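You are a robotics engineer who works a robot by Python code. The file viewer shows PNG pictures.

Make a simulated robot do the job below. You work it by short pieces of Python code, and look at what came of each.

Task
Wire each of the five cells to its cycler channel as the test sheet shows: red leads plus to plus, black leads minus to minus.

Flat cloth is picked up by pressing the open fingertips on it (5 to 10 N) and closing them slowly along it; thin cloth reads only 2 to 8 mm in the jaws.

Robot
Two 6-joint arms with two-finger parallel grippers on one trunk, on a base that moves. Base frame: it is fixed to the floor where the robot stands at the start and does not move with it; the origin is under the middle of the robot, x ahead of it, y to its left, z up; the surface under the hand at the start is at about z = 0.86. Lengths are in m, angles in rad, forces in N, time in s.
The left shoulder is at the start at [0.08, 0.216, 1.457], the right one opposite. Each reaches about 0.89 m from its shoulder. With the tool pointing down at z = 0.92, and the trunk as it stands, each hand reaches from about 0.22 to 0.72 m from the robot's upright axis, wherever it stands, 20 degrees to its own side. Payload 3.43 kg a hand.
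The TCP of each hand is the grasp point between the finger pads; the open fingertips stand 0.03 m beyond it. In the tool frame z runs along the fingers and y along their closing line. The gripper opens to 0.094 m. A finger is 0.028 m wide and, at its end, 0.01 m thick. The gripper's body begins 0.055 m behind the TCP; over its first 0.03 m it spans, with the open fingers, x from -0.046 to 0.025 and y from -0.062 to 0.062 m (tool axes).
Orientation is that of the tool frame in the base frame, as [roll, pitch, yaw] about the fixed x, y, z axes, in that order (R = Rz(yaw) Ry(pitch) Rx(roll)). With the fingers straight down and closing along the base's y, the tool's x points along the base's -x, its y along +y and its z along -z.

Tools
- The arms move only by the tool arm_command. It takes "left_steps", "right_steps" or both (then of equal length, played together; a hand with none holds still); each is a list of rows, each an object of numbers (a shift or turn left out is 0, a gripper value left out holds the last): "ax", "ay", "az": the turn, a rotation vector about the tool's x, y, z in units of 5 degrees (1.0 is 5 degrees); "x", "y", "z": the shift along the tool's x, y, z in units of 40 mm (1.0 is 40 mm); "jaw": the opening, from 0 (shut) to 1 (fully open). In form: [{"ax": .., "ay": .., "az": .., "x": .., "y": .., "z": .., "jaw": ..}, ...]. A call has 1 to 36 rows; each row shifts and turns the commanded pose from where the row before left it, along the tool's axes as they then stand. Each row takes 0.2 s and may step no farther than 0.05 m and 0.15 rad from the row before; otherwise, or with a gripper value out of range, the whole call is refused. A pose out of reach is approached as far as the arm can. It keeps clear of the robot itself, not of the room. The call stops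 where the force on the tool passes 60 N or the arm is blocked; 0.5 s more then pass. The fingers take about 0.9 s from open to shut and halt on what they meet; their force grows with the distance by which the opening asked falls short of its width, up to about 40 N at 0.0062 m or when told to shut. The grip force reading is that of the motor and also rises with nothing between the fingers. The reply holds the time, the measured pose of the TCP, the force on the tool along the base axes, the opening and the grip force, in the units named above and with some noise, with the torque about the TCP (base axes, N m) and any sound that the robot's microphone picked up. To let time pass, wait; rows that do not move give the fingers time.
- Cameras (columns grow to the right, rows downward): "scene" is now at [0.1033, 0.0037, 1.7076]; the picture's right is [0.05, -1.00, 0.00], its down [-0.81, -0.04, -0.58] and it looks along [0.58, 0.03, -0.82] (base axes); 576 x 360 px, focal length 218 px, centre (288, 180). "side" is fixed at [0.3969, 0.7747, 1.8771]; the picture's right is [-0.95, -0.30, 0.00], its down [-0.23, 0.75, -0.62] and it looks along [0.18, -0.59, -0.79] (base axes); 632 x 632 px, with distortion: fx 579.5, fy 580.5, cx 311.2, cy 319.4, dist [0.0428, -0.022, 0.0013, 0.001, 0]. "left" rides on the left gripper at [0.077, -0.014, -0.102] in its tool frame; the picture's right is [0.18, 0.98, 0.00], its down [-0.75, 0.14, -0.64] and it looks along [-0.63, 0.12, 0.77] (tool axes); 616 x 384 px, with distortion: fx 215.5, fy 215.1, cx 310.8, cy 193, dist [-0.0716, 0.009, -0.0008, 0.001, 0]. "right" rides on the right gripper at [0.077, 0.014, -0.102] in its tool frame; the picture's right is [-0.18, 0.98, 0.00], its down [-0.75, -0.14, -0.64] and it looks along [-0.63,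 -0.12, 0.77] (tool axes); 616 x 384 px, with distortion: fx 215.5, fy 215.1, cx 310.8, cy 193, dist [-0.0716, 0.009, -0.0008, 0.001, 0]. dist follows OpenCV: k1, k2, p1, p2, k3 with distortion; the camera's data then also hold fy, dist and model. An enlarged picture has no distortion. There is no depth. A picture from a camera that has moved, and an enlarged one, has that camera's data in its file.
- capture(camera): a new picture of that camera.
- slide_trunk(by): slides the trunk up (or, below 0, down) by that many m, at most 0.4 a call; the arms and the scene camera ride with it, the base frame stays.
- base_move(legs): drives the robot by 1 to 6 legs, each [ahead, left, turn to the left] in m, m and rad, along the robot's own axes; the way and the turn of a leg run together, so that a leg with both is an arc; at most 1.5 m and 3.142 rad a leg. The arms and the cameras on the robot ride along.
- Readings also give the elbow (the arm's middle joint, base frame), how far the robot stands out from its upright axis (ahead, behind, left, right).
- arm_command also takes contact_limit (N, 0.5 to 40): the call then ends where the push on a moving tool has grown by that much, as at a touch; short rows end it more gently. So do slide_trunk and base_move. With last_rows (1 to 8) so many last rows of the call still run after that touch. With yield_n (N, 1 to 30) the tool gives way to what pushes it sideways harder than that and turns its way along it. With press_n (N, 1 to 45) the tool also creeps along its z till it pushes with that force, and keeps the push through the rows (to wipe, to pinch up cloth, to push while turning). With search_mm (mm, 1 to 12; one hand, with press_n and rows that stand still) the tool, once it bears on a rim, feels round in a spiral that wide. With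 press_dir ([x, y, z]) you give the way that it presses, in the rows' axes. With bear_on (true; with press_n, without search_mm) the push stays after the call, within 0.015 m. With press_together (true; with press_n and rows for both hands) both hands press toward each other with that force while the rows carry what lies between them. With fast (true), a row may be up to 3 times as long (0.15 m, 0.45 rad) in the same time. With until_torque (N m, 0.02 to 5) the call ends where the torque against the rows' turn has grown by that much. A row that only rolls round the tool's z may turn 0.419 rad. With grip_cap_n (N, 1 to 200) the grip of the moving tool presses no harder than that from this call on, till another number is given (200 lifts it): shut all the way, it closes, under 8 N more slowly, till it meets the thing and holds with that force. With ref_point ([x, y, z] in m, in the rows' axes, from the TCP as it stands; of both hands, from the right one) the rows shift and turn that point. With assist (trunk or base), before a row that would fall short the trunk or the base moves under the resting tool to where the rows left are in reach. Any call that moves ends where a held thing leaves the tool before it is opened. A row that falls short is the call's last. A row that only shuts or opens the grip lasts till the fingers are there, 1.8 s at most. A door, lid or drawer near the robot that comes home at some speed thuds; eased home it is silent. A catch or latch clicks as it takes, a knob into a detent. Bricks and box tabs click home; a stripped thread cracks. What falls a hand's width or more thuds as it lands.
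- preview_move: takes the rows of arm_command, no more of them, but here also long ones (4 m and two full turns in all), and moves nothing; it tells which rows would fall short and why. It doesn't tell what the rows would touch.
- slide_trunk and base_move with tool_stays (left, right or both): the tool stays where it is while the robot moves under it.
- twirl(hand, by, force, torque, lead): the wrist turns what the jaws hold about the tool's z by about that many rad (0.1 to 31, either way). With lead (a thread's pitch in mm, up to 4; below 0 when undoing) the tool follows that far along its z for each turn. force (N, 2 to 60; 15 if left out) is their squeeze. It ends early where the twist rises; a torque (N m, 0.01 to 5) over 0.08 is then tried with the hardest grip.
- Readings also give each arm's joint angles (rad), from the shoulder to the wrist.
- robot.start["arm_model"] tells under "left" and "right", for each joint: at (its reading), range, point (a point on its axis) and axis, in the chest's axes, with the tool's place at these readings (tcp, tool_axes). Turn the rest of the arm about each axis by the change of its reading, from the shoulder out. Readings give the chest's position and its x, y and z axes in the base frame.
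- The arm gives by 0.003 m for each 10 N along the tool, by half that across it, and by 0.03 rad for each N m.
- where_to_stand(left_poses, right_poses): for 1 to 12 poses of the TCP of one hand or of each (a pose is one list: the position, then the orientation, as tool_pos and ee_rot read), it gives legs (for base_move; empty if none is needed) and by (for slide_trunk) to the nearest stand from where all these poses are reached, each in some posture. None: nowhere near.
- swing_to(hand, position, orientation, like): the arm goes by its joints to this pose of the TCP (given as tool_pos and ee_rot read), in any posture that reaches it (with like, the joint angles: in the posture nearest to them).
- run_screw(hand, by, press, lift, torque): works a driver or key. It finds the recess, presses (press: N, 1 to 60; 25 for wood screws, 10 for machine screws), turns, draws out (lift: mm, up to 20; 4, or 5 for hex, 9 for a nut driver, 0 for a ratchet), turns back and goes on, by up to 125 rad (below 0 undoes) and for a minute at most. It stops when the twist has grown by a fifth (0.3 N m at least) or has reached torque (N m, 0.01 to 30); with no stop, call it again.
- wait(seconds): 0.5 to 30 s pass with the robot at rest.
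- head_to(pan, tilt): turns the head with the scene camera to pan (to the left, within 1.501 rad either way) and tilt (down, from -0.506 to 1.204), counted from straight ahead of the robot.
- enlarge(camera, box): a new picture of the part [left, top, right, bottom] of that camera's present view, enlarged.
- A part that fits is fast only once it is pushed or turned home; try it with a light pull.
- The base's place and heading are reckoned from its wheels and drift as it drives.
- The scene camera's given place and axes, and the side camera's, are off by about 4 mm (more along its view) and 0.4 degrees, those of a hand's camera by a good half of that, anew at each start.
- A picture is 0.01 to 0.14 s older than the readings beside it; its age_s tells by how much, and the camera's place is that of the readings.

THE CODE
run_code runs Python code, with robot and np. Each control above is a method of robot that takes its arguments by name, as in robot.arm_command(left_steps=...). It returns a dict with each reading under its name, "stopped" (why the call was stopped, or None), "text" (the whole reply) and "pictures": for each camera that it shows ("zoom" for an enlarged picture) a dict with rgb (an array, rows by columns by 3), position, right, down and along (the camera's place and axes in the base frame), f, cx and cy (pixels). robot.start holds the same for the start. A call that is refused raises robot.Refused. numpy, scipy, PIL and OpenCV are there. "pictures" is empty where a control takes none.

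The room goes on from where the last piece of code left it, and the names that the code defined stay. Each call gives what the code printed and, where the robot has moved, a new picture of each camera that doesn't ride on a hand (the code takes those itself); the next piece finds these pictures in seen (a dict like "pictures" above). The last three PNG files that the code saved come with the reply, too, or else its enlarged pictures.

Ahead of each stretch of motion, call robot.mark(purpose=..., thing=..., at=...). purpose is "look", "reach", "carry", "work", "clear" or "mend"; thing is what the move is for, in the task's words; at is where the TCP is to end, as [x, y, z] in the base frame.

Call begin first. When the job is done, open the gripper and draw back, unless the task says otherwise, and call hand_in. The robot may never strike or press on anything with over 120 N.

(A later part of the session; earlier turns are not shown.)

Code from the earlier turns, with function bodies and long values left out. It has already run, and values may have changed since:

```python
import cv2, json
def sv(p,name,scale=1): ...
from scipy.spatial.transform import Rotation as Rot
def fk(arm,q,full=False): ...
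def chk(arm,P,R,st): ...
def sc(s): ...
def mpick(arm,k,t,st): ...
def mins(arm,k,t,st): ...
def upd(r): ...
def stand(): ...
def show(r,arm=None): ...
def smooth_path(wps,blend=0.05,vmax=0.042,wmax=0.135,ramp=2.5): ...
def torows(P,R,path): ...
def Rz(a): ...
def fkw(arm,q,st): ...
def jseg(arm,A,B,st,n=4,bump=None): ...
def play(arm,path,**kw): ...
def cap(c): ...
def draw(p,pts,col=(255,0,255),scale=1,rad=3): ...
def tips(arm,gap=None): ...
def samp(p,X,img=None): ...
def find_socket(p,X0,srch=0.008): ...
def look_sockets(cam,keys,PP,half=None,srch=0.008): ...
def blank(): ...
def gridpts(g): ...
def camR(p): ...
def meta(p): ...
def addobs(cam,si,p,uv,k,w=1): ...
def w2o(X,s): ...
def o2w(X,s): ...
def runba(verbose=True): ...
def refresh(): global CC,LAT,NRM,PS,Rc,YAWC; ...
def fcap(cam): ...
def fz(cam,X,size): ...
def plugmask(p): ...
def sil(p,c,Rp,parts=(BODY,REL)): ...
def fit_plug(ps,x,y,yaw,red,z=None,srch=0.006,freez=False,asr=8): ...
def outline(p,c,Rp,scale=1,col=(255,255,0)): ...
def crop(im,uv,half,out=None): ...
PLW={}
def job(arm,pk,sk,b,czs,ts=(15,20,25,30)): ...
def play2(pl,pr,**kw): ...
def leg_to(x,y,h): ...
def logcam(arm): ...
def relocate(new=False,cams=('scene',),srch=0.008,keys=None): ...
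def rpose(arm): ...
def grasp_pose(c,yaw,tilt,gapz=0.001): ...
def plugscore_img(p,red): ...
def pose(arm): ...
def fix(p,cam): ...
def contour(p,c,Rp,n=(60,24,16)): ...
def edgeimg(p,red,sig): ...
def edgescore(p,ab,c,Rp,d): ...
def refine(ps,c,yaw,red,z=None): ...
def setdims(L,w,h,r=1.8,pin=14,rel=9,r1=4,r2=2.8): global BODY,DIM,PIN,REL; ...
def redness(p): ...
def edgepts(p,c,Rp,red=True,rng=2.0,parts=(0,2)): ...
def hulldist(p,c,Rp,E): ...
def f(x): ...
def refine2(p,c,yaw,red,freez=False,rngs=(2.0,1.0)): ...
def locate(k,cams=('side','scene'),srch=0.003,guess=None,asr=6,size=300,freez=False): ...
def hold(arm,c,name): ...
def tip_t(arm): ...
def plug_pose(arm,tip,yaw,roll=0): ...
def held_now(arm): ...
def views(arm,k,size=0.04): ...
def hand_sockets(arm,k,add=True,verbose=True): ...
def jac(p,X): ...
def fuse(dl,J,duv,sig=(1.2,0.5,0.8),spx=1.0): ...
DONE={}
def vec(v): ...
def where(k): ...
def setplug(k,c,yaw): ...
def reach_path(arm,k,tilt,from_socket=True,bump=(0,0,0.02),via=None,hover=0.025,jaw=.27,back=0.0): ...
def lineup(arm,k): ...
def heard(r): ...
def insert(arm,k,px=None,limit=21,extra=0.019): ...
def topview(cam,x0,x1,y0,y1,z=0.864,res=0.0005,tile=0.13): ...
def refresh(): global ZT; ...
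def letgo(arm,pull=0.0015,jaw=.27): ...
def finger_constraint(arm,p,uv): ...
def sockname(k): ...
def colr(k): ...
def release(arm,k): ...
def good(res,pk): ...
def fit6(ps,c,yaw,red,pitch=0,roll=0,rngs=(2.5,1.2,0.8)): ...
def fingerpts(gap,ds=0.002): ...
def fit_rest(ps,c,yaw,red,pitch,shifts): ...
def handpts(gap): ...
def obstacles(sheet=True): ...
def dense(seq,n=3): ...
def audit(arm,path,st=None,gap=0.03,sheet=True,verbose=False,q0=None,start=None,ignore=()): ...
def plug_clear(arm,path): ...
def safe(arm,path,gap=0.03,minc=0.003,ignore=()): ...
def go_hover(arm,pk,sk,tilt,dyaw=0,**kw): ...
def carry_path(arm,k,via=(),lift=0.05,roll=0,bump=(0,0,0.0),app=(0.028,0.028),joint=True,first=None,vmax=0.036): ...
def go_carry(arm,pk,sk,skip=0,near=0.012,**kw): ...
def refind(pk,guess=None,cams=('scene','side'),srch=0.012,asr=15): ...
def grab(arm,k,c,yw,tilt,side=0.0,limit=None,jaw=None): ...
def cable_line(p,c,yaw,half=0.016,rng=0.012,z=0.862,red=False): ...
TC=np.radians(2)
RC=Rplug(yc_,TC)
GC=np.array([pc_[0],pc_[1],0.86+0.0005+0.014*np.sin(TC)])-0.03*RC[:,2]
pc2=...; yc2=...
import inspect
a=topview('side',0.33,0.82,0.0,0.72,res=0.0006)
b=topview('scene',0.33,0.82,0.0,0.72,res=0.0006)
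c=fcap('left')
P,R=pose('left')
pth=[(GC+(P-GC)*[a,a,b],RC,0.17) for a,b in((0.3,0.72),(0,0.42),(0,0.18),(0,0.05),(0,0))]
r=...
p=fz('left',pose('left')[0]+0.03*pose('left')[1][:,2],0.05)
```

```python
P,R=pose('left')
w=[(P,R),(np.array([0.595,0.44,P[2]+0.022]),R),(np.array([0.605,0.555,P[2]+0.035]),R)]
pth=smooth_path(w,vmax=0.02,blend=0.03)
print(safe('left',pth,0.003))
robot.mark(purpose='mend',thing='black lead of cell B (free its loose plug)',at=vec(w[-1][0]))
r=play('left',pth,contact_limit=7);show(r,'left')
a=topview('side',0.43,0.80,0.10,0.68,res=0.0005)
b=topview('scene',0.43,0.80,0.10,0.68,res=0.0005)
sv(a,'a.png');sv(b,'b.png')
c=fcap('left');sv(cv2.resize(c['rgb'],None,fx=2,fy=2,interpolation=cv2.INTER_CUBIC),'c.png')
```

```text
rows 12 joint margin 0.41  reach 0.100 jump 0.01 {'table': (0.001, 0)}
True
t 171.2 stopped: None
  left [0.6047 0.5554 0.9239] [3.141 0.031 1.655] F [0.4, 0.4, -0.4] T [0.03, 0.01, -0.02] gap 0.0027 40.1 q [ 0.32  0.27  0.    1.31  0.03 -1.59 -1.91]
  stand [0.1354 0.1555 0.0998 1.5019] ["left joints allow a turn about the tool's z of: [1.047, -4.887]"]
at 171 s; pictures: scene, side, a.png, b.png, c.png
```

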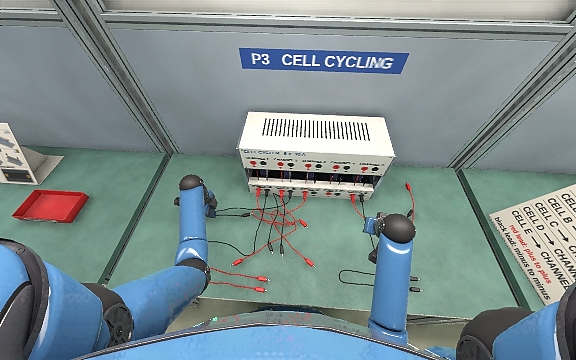

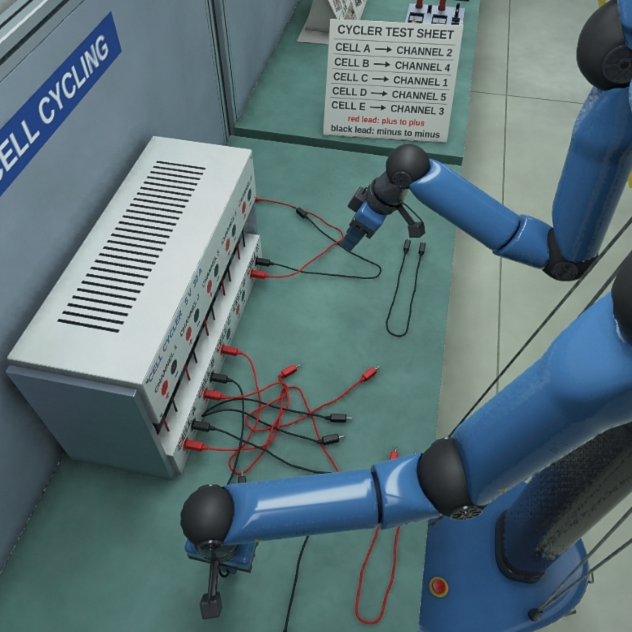

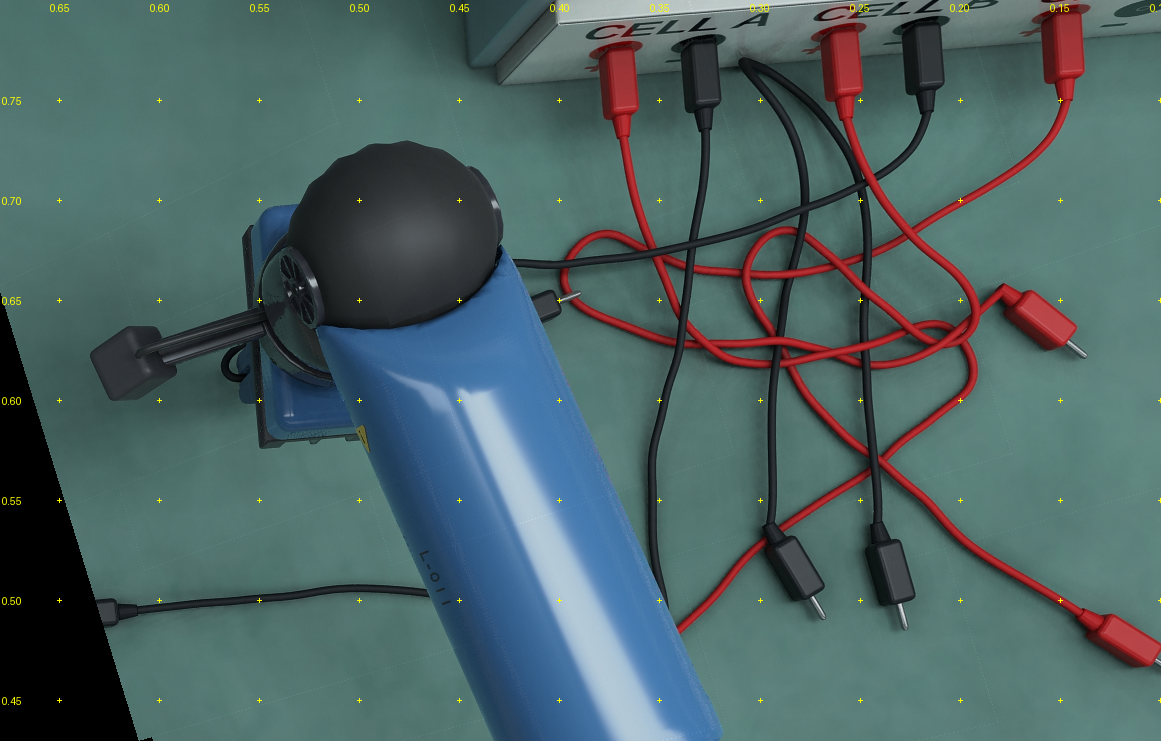

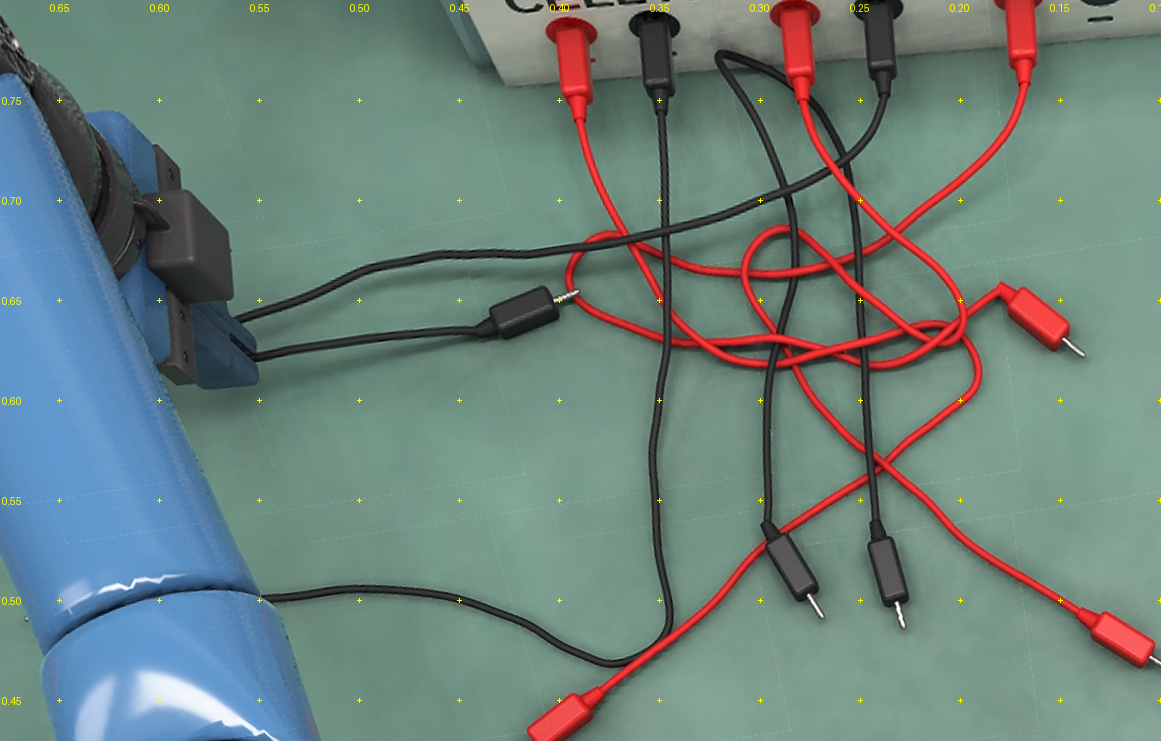

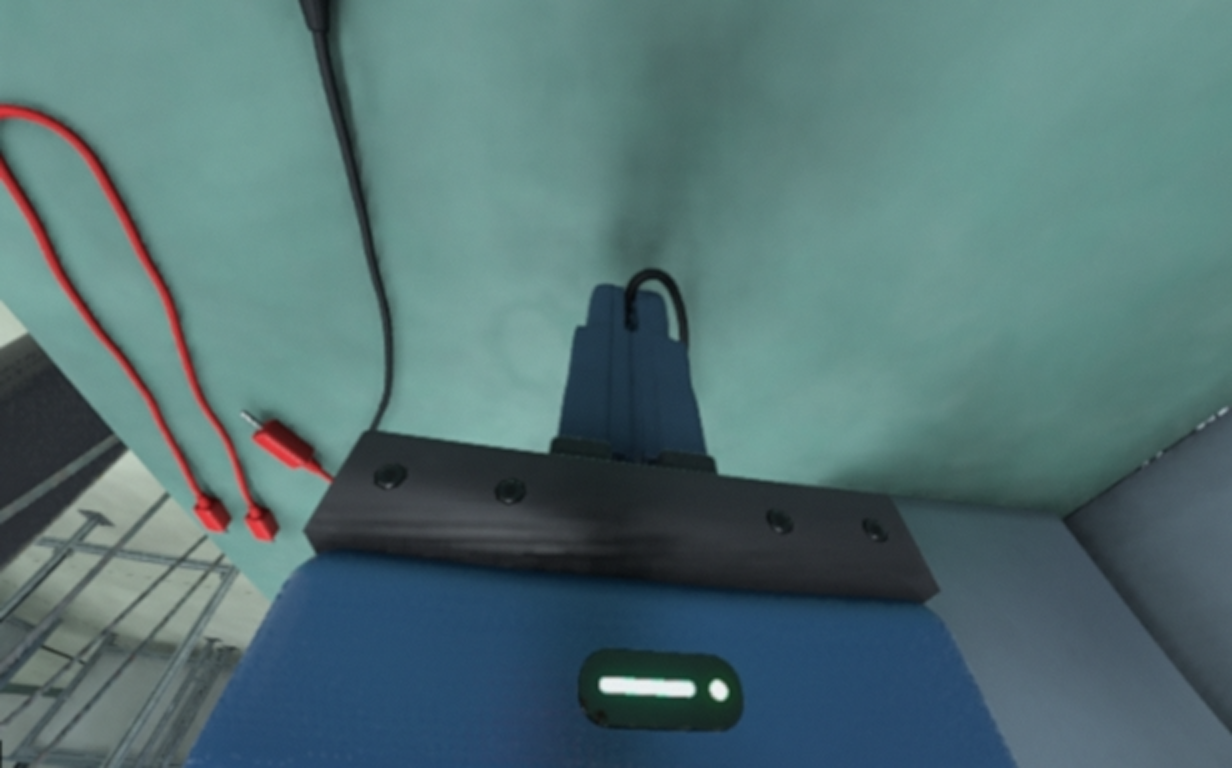

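```python
P,R=pose('left')
E=np.array([0.645,0.572,0.8945])
pth=smooth_path([(P,R),((P+E)/2+[0,0,0.006],R),(E,R)],vmax=0.015,blend=0.03)
print(safe('left',pth,0.003))
robot.mark(purpose='mend',thing='black lead of cell B (lay its loose plug in the open)',at=vec(E))
r=play('left',pth);show(r,'left')
r=upd(robot.arm_command(left_steps=[{'jaw':0.27}]));show(r,'left')
b=topview('scene',0.43,0.80,0.10,0.68,res=0.0005)
sv(b,'b.png')
c=fcap('left');sv(cv2.resize(c['rgb'],None,fx=1.5,fy=1.5,interpolation=cv2.INTER_CUBIC),'c.png')
```

```text
rows 6 joint margin 0.42  reach 0.047 jump 0.04 {'table': (0.004, 5)}
True
t 172.6 stopped: None
  left [0.6444 0.5718 0.8962] [3.141 0.031 1.653] F [-0.4, -1.1, 0.0] T [-0.01, -0.02, -0.01] gap 0.0027 40.1 q [ 0.32  0.44  0.    0.97  0.03 -1.42 -1.92]
  stand [0.1354 0.1553 0.0998 1.5019] ["left joints allow a turn about the tool's z of: [1.047, -4.887]"]
t 173.4 stopped: None
  left [0.6445 0.572  0.896 ] [3.141 0.031 1.653] F [-0.2, 0.2, 0.3] T [0.02, 0.0, 0.0] gap 0.0257 0.2 q [ 0.32  0.44  0.    0.97  0.03 -1.41 -1.92]
  stand [0.1354 0.1554 0.0998 1.5019] ["left joints allow a turn about the tool's z of: [1.047, -4.887]"]
at 173 s; pictures: scene, side, b.png, c.png
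```

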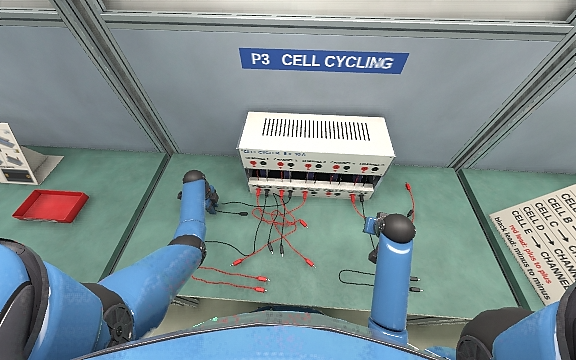

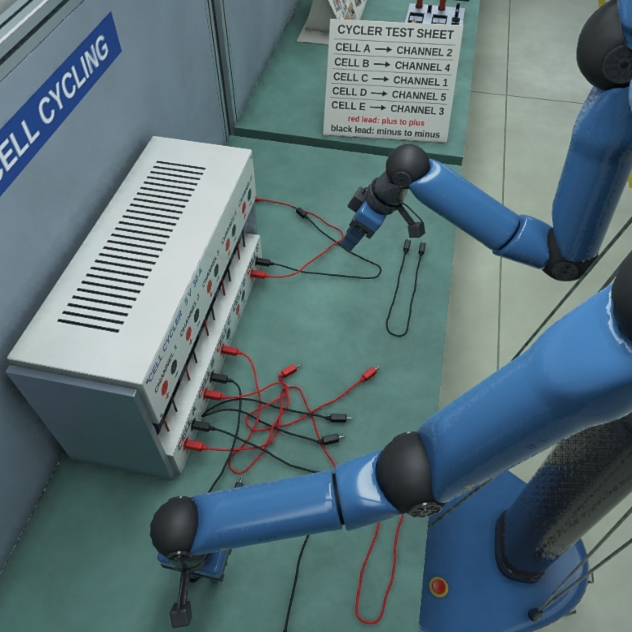

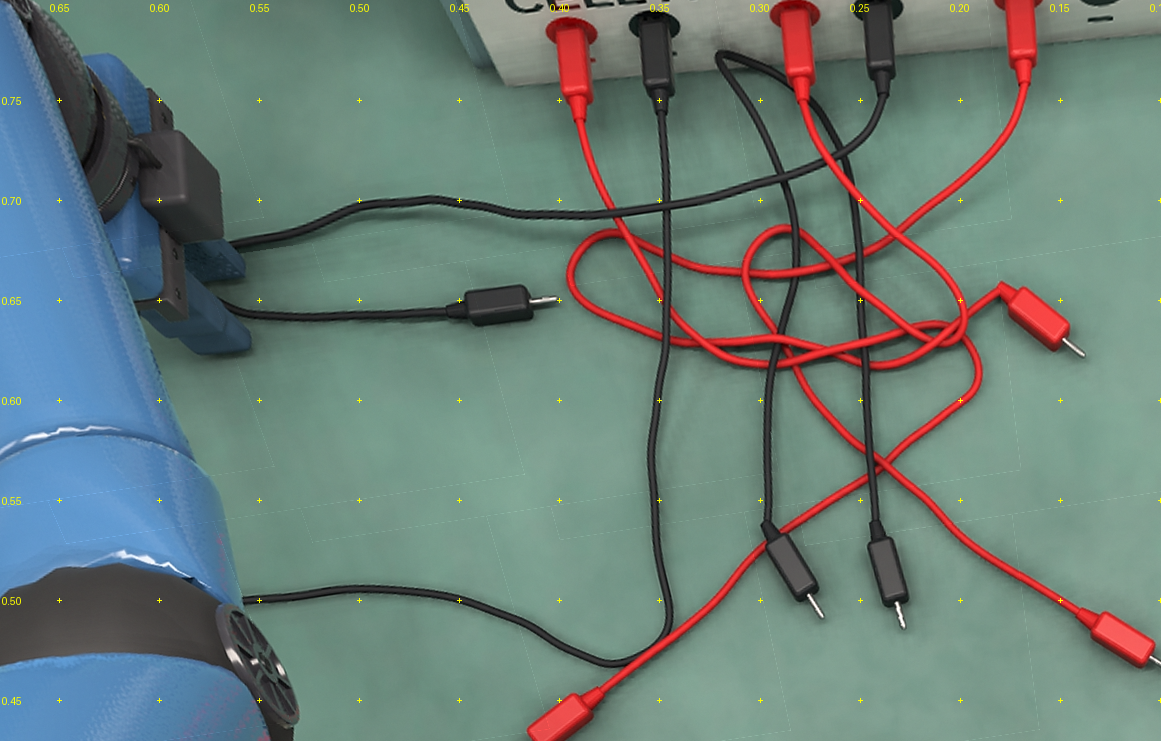

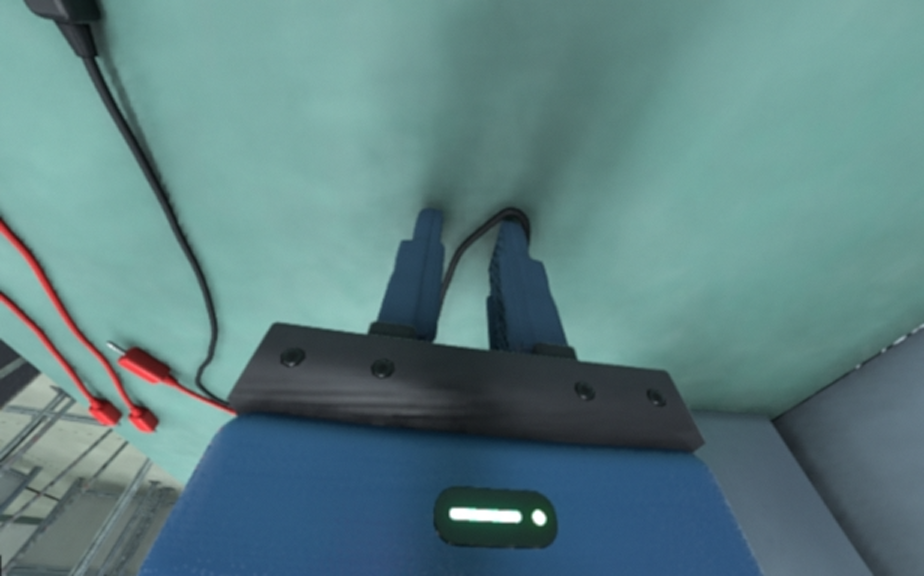

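```python
X=np.array([0.655,0.275,0.865])
a=topview('side',0.55,0.75,0.16,0.41,z=0.866,res=0.00022,tile=0.09)
b=topview('scene',0.55,0.75,0.16,0.41,z=0.866,res=0.00022,tile=0.13)
sv(a,'a.png');sv(b,'b.png')
p=fz('right',X,0.10);sv(cv2.resize(p['rgb'],None,fx=2,fy=2,interpolation=cv2.INTER_CUBIC),'c.png')
```

```text
at 173 s; pictures: a.png, b.png, c.png
```

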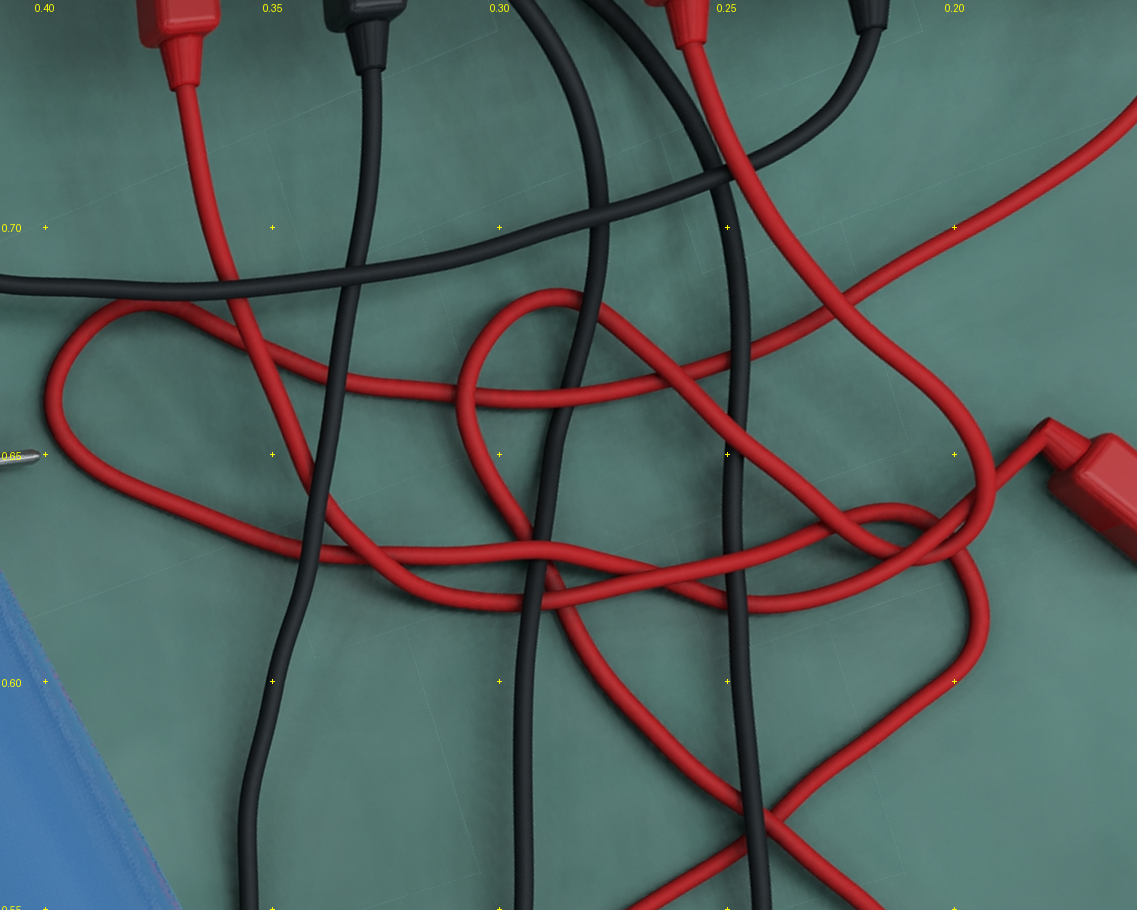

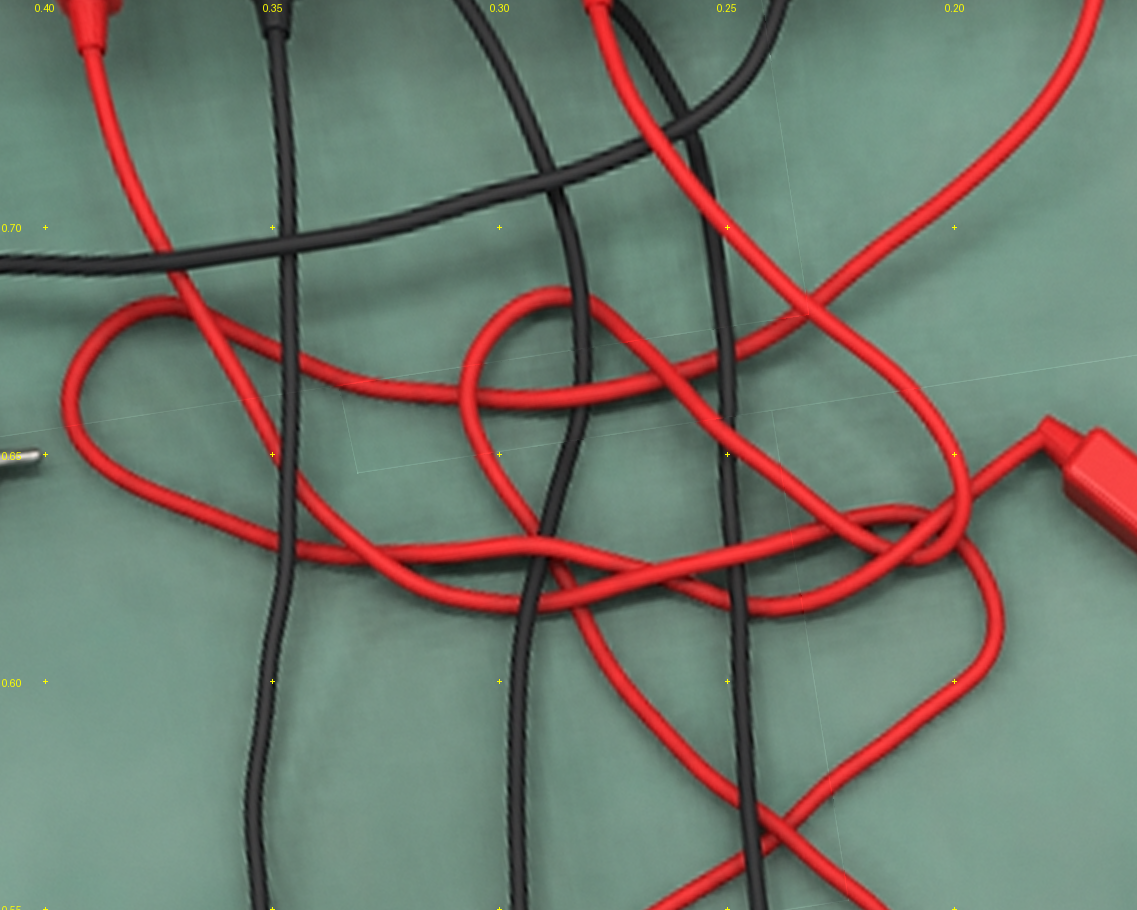

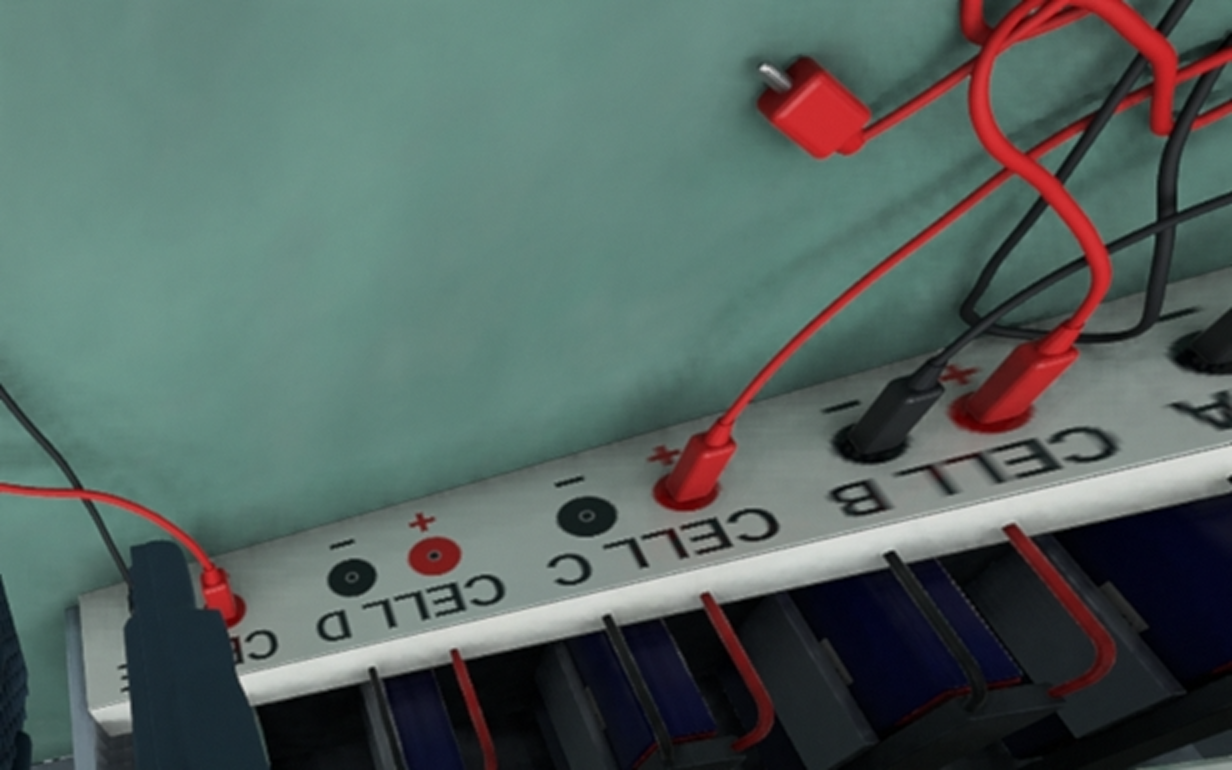

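```python
ims=[]
for pk,g in (('K2b',(0.647,0.43,-85)),('R1b',(0.642,0.16,-130)),('K3b',(0.513,0.235,-168)),('K3a',(0.515,0.283,-150)),('R2b',(0.478,0.115,-123))):
    ok,im=refind(pk,g);ims.append(im)
sv(np.vstack([np.hstack(ims[:2]),np.hstack(ims[2:4])]),'a.png')
print(PS)
PL={k:(where(k)[0][0],where(k)[0][1],np.degrees(where(k)[1])) for k in PLW};P0=dict(PS)
print({k:np.round(v,3) for k,v in PL.items()})
st=stand()
for arm in('left','right'):
    print(arm)
    for k in ('K2b','R1b','K3b','K3a','R2b','R3b','K1a','K4a','K4b','R4a','R4b'):
        print('  ',k,[round(float(mpick(arm,k,t,st)),2) for t in (10,15,20,25,30,35,40)])
    for k in ('C-','D+','D-','1+','1-','2+','2-','3+','3-','4+','4-','5+','5-'):
        print('  ',k,[round(float(mins(arm,k,t,st)),2) for t in (10,15,20,25,30,35,40)])
```

```text
K2b scene [0.6464 0.4304 0.8665] -82.3 fill 0.90 edges 42 res 0.25
  K2b side [0.6551 0.4065 0.8665] -58.6 fill -0.45 edges 10 res 0.31
  R1b scene [0.6399 0.1608 0.8665] -128.6 fill 0.88 edges 57 res 0.18
  R1b side [0.6396 0.1617 0.8665] -129.2 fill 0.87 edges 60 res 0.23
  K3b scene [0.5133 0.2356 0.8665] -163.8 fill 0.90 edges 39 res 0.28
  K3b side [0.5136 0.2364 0.8665] -163.9 fill 0.97 edges 44 res 0.19
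  K3a scene [0.5156 0.2833 0.8665] -148.4 fill 0.88 edges 40 res 0.30
  K3a side [0.5155 0.2841 0.8665] -148.8 fill 0.95 edges 36 res 0.09
  R2b scene [0.4796 0.119  0.8665] -122.0 fill 0.88 edges 59 res 0.18
  R2b side [0.4796 0.1198 0.8665] -121.9 fill 0.89 edges 44 res 0.22
{'1+': array([0.7619, 0.3865, 1.0941]), '1-': array([0.7651, 0.3467, 1.0941]), '2+': array([0.7706, 0.2792, 1.0941]), '2-': array([0.7738, 0.2393, 1.0941]), '3+': array([0.7793, 0.1718, 1.0941]), '3-': array([0.7826, 0.1319, 1.0941]), '4+': array([0.7881, 0.0644, 1.0941]), '4-': array([0.7913, 0.0245, 1.0941]), '5+': array([ 0.7968, -0.043 ,  1.0941]), '5-': array([ 0.8001, -0.0829,  1.0941]), 'A+': array([0.7619, 0.3865, 0.8997]), 'A-': array([0.7651, 0.3467, 0.8997]), 'B+': array([0.7706, 0.2792, 0.8997]), 'B-': array([0.7738, 0.2393, 0.8997]), 'C+': array([0.7793, 0.1718, 0.8997]), 'C-': array([0.7826, 0.1319, 0.8997]), 'D+': array([0.7881, 0.0644, 0.8997]), 'D-': array([0.7913, 0.0245, 0.8997]), 'E+': array([ 0.7968, -0.043 ,  0.8997]), 'E-': array([ 0.8001, -0.0829,  0.8997])}
{'K1a': array([ 0.49 ,  0.635, 86.   ]), 'K1b': array([ 0.75 ,  0.498, -3.48 ]), 'K2a': array([  0.715,   0.424, -77.976]), 'K2b': array([  0.646,   0.43 , -82.285]), 'K3a': array([   0.516,    0.283, -148.373]), 'K3b': array([   0.514,    0.236, -163.886]), 'K4a': array([  0.477,  -0.268, -85.961]), 'K4b': array([  0.44 ,  -0.27 , -87.392]), 'K5a': array([ 0.787, -0.428, 14.401]), 'K5b': array([ 0.798, -0.463, 13.592]), 'R1a': array([  0.667,   0.165, -75.724]), 'R1b': array([   0.64 ,    0.162, -129.168]), 'R2a': array([   0.504,    0.085, -125.129]), 'R2b': array([   0.48 ,    0.119, -121.986]), 'R3a': array([  0.465,   0.425, 128.96 ]), 'R3b': array([  0.434,   0.403, 129.189]), 'R4a': array([  0.39 ,   0.292, -90.415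]), 'R4b': array([  0.353,   0.293, -90.6  ]), 'R5a': array([ 0.865, -0.314, 83.669]), 'R5b': array([ 0.895, -0.313, 85.215])}
left
   K2b [0.39, 0.39, 0.39, 0.39, 0.37, 0.29, 0.19]
   R1b [0.29, 0.22, 0.15, 0.06, -9.0, -9.0, -9.0]
   K3b [0.2, 0.15, 0.1, 0.06, 0.03, 0.01, 0.0]
   K3a [0.2, 0.15, 0.11, 0.07, 0.04, 0.01, -0.0]
   R2b [0.35, 0.36, 0.36, 0.36, 0.36, 0.36, 0.35]
   R3b [0.22, 0.16, 0.11, 0.06, 0.01, -0.03, -0.07]
   K1a [0.44, 0.5, 0.56, 0.61, 0.66, 0.7, 0.74]
   K4a [-9.0, -9.0, -9.0, -9.0, -9.0, -9.0, -9.0]
   K4b [-9.0, -9.0, -9.0, -9.0, -9.0, -9.0, -9.0]
   R4a [0.42, 0.43, 0.42, 0.41, 0.38, 0.34, 0.3]
   R4b [0.45, 0.46, 0.47, 0.44, 0.4, 0.34, 0.29]
   C- [-9.0, 0.01, 0.1, 0.16, 0.22, 0.25, 0.27]
   D+ [-9.0, -9.0, -9.0, -9.0, -9.0, -9.0, 0.0]
   D- [-9.0, -9.0, -9.0, -9.0, -9.0, -9.0, -9.0]
   1+ [0.06, 0.13, 0.21, 0.29, 0.39, 0.49, 0.58]
   1- [0.07, 0.13, 0.21, 0.29, 0.39, 0.49, 0.6]
   2+ [0.09, 0.15, 0.22, 0.3, 0.39, 0.48, 0.59]
   2- [0.11, 0.17, 0.24, 0.31, 0.39, 0.48, 0.58]
   3+ [0.16, 0.21, 0.27, 0.34, 0.41, 0.49, 0.58]
   3- [0.2, 0.25, 0.3, 0.36, 0.43, 0.5, 0.58]
   4+ [0.29, 0.33, 0.37, 0.42, 0.48, 0.54, 0.61]
   4- [0.1, 0.21, 0.31, 0.4, 0.48, 0.55, 0.6]
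   5+ [-9.0, -9.0, -9.0, 0.04, 0.12, 0.18, 0.22]
   5- [-9.0, -9.0, -9.0, -9.0, -9.0, -9.0, -9.0]
right
   K2b [-9.0, -9.0, -9.0, -9.0, -9.0, -9.0, -9.0]
   R1b [0.22, 0.2, 0.08, -9.0, -9.0, -9.0, -9.0]
   K3b [0.22, 0.18, 0.14, 0.12, 0.11, 0.0, -9.0]
   K3a [0.15, 0.14, 0.12, 0.04, -9.0, -9.0, -9.0]
   R2b [0.16, 0.09, 0.03, -0.02, -0.06, -0.09, -0.12]
   R3b [0.47, 0.49, 0.5, 0.49, 0.46, 0.42, 0.37]
   K1a [-9.0, -9.0, -9.0, -9.0, -9.0, -9.0, -9.0]
   K4a [0.44, 0.5, 0.56, 0.61, 0.66, 0.69, 0.71]
   K4b [0.45, 0.52, 0.59, 0.63, 0.64, 0.66, 0.7]
   R4a [0.2, 0.15, 0.1, 0.07, 0.05, 0.05, -9.0]
   R4b [0.15, 0.13, 0.08, 0.05, 0.02, 0.01, 0.01]
   C- [0.36, 0.47, 0.56, 0.63, 0.68, 0.72, 0.74]
   D+ [0.45, 0.56, 0.65, 0.72, 0.78, 0.82, 0.83]
   D- [0.48, 0.59, 0.68, 0.75, 0.81, 0.84, 0.86]
   1+ [0.18, 0.29, 0.39, 0.45, 0.5, 0.55, 0.62]
   1- [0.27, 0.3, 0.35, 0.4, 0.46, 0.52, 0.59]
   2+ [0.18, 0.22, 0.28, 0.34, 0.41, 0.49, 0.57]
   2- [0.14, 0.19, 0.25, 0.32, 0.4, 0.48, 0.57]
   3+ [0.09, 0.15, 0.22, 0.3, 0.38, 0.47, 0.57]
   3- [0.07, 0.14, 0.21, 0.29, 0.38, 0.48, 0.58]
   4+ [0.05, 0.12, 0.2, 0.28, 0.38, 0.48, 0.57]
   4- [0.05, 0.12, 0.2, 0.28, 0.38, 0.48, 0.55]
   5+ [0.05, 0.12, 0.2, 0.28, 0.38, 0.48, 0.55]
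   5- [0.05, 0.12, 0.2, 0.28, 0.38, 0.48, 0.57]
at 173 s; pictures: a.png
```

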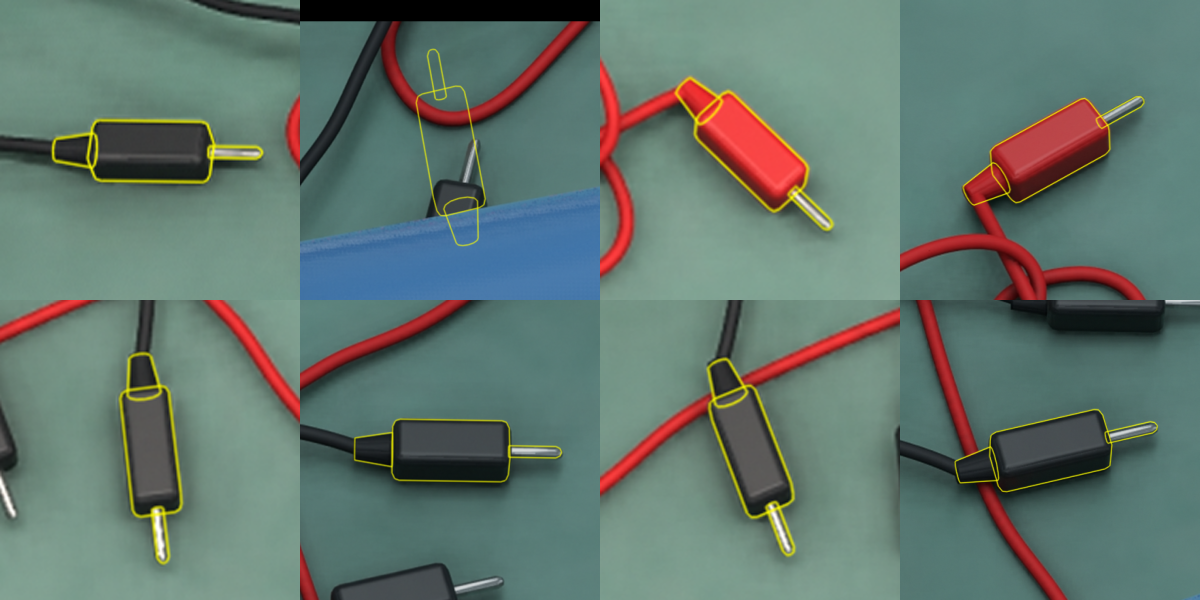

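```python
def armpts(arm,P,R,gap=0.026,st=None):
    st=st or stand();s=chk(arm,P,R,st)
    if s is None: return None
    H=handpts(gap);X=H[:,:3]@R.T+P;rad=H[:,3]
    _,_,pts,_=fk(arm,s[0],True);Rb=Rot.from_euler('z',st[2]).as_matrix();pts=pts@Rb.T+[st[0],st[1],st[3]]
    fa=[pts[3]+(pts[5]-pts[3])*t for t in np.linspace(0,1,9)];ua=[pts[1]+(pts[3]-pts[1])*t for t in np.linspace(.3,1,6)]
    return np.vstack([X,fa,ua]),np.r_[rad,np.linspace(.06,.042,9),np.full(6,.065)]
from scipy.spatial.distance import cdist
def armgap(arm,path,other=None):
    o='right' if arm=='left' else 'left';out=[]
    for i,(P,R,j) in enumerate(path):
        Q=pose(o) if other is None else other[i][:2]
        A=armpts(arm,P,R);B=armpts(o,*Q)
        out.append(9 if A is None or B is None else (cdist(A[0],B[0])-A[1][:,None]-B[1][None]).min())
    return np.array(out)
_safe0=safe
def safe(arm,path,gap=0.03,minc=0.003,ignore=()):
    ok=_safe0(arm,path,gap,minc,ignore);g=armgap(arm,path);print('  other arm %.3f at row %d'%(g.min(),g.argmin()))
    return ok and g.min()>0.03
P,R=pose('left')
via=[(P+[0,-0.007,0.045],R,0.27)]
pth,G=reach_path('left','R1b',13,from_socket=False,via=via,bump=(0,0,0.02))
print(safe('left',pth));print(np.array([np.r_[p[0]+0.03*p[1][:,2]] for p in pth]))
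Gp,Rp_=grasp_pose(np.array([0.545,0.04,0]),np.radians(-129),np.radians(13));print(armgap('left',[(Gp,Rp_,None),(Gp+[0,0,.04],Rp_,None)]),sc(chk('left',Gp,Rp_,stand())))
```

```text
rows 14 joint margin 0.36  reach 0.044 jump 0.04 {'cycler/body': (0.005, 6), 'walls/body': (0.016, 6), 'plugA+/fing': (0.023, 6), 'plugA-/fing': (0.024, 7), 'table': (0.008, 0)}
  other arm 0.180 at row 12
True
[[0.6441 0.5697 0.8738]
 [0.6446 0.5648 0.8972]
 [0.6553 0.5326 0.9158]
 [0.6675 0.4944 0.921 ]
 [0.6762 0.4551 0.9248]
 [0.6818 0.4151 0.9272]
 [0.684  0.3747 0.9282]
 [0.6828 0.3343 0.9276]
 [0.6786 0.2941 0.9258]
 [0.6709 0.2546 0.9224]
 [0.6602 0.216  0.9177]
 [0.6465 0.1786 0.9111]
 [0.6405 0.1628 0.8971]
 [0.6405 0.1628 0.8891]]
[0.0508 0.047 ] 0.3874828290618826
at 173 s; pictures: scene, side
```

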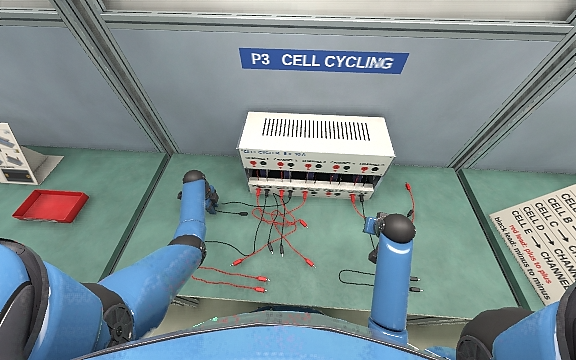

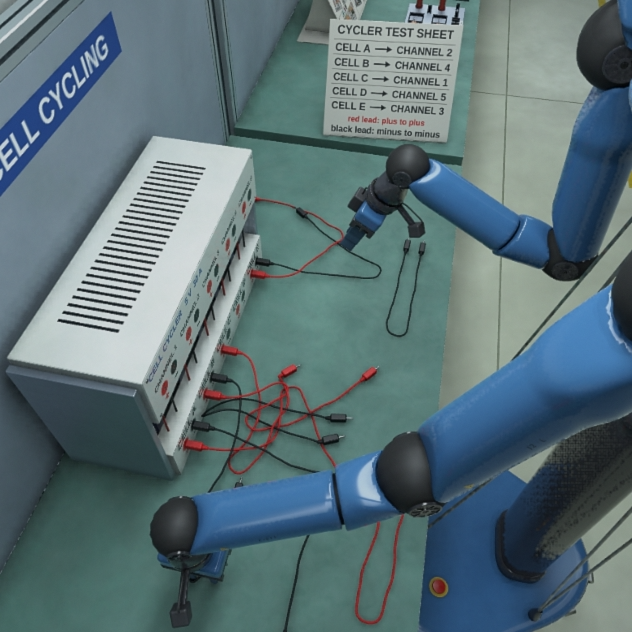

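```python
h=go_hover('left','R1b','1+',13,from_socket=False,via=via,bump=(-0.05,0,0.02))
if h:
    res,im=h;sv(im,'a.png');print(good(res,'R1b'))
    c=fcap('left');sv(cv2.resize(c['rgb'],None,fx=1.5,fy=1.5,interpolation=cv2.INTER_CUBIC),'c.png')
```

```text
rows 14 joint margin 0.28  reach 0.044 jump 0.05 {'table': (0.008, 0)}
  other arm 0.180 at row 12
  R1b left [0.6381 0.1612 0.8665] -129.1 fill 0.87 edges 50 res 0.14
True
at 177 s; pictures: scene, side, a.png, c.png
```

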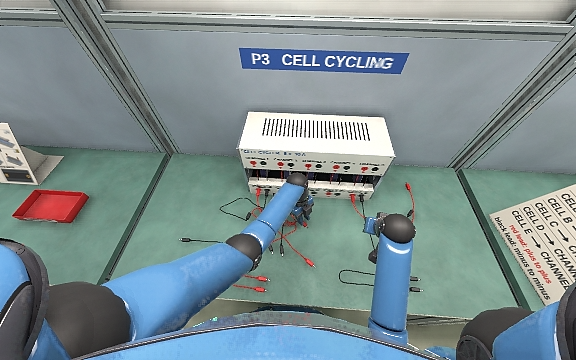

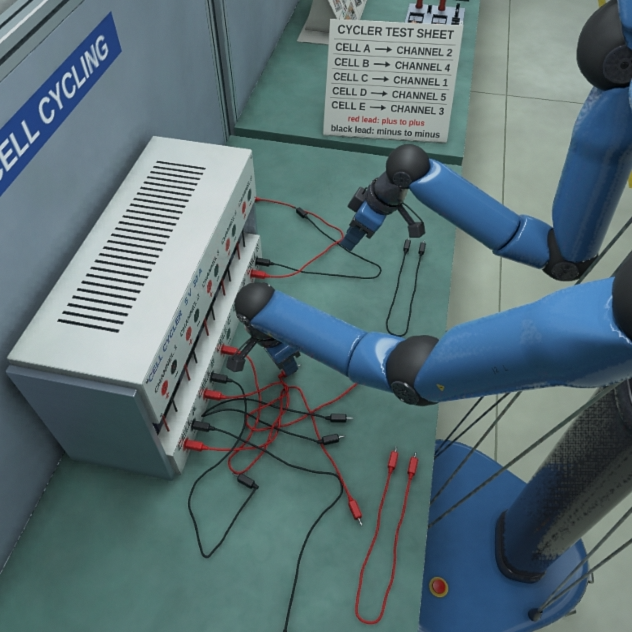

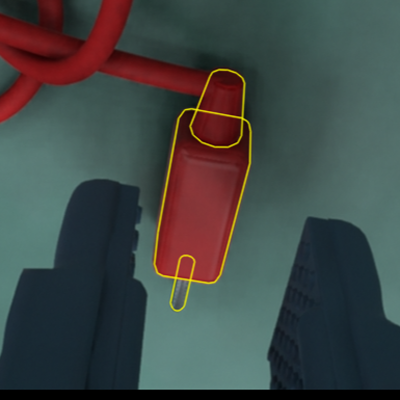

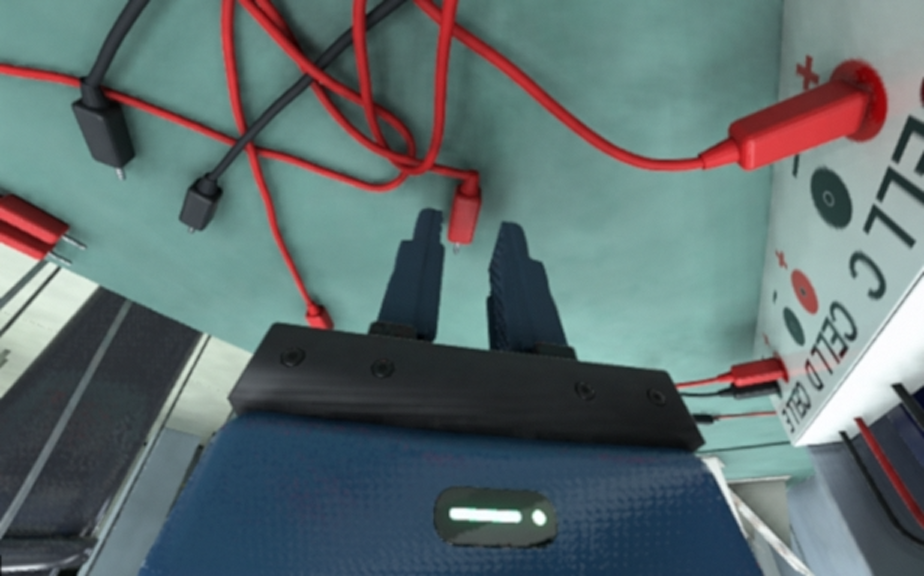

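```python
ok=grab('left','R1b',res[0],res[1],13)
if ok:
    P,R=pose('left')
    Gp,Rp_=grasp_pose(np.array([0.545,0.04,0]),np.radians(-125),np.radians(13),gapz=0.0018)
    w=[(P,R),(P+(Gp-P)*0.15+[0,0,0.012],R),(P+(Gp-P)*0.85+[0,0,0.012],Rp_),(Gp,Rp_)]
    pth=smooth_path(w,vmax=0.018,blend=0.02)
    if safe('left',pth,0.013):
        robot.mark(purpose='carry',thing='red lead of cell C (draw its loose plug out of the tangle)',at=vec(Gp))
        r=play('left',pth);show(r,'left')
a=topview('side',0.40,0.80,-0.05,0.62,res=0.00055)
sv(a,'a.png')
c=fcap('left');sv(cv2.resize(c['rgb'],None,fx=1.5,fy=1.5,interpolation=cv2.INTER_CUBIC),'c.png')
```

```text
grab: None gap 0.0128 39.5 F [1.0, -0.4, 0.3] err [-0.6567  0.4068  0.0419]
held {'c': array([-0.0016,  0.    ,  0.0285]), 'a': array([-0.9731,  0.    ,  0.2305]), 'tilt': np.float64(0.2326009097968852), 'name': 'R1b'}
  rows 12 joint margin 0.53  reach 0.031 jump 0.02 {'table': (0.002, 11)}
  other arm 0.052 at row 11
t 181.2 stopped: None
  left [0.5514 0.0457 0.8959] [3.136 0.227 0.961] F [0.0, 1.5, 0.5] T [0.04, -0.01, -0.01] gap 0.0126 40.0 q [-0.75  0.4   0.    1.01  0.23 -1.4  -1.57]
  stand [0.1352 0.1542 0.0998 1.5015] ["left joints allow a turn about the tool's z of: [1.396, -4.538]"]
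at 181 s; pictures: scene, side, a.png, c.png
```

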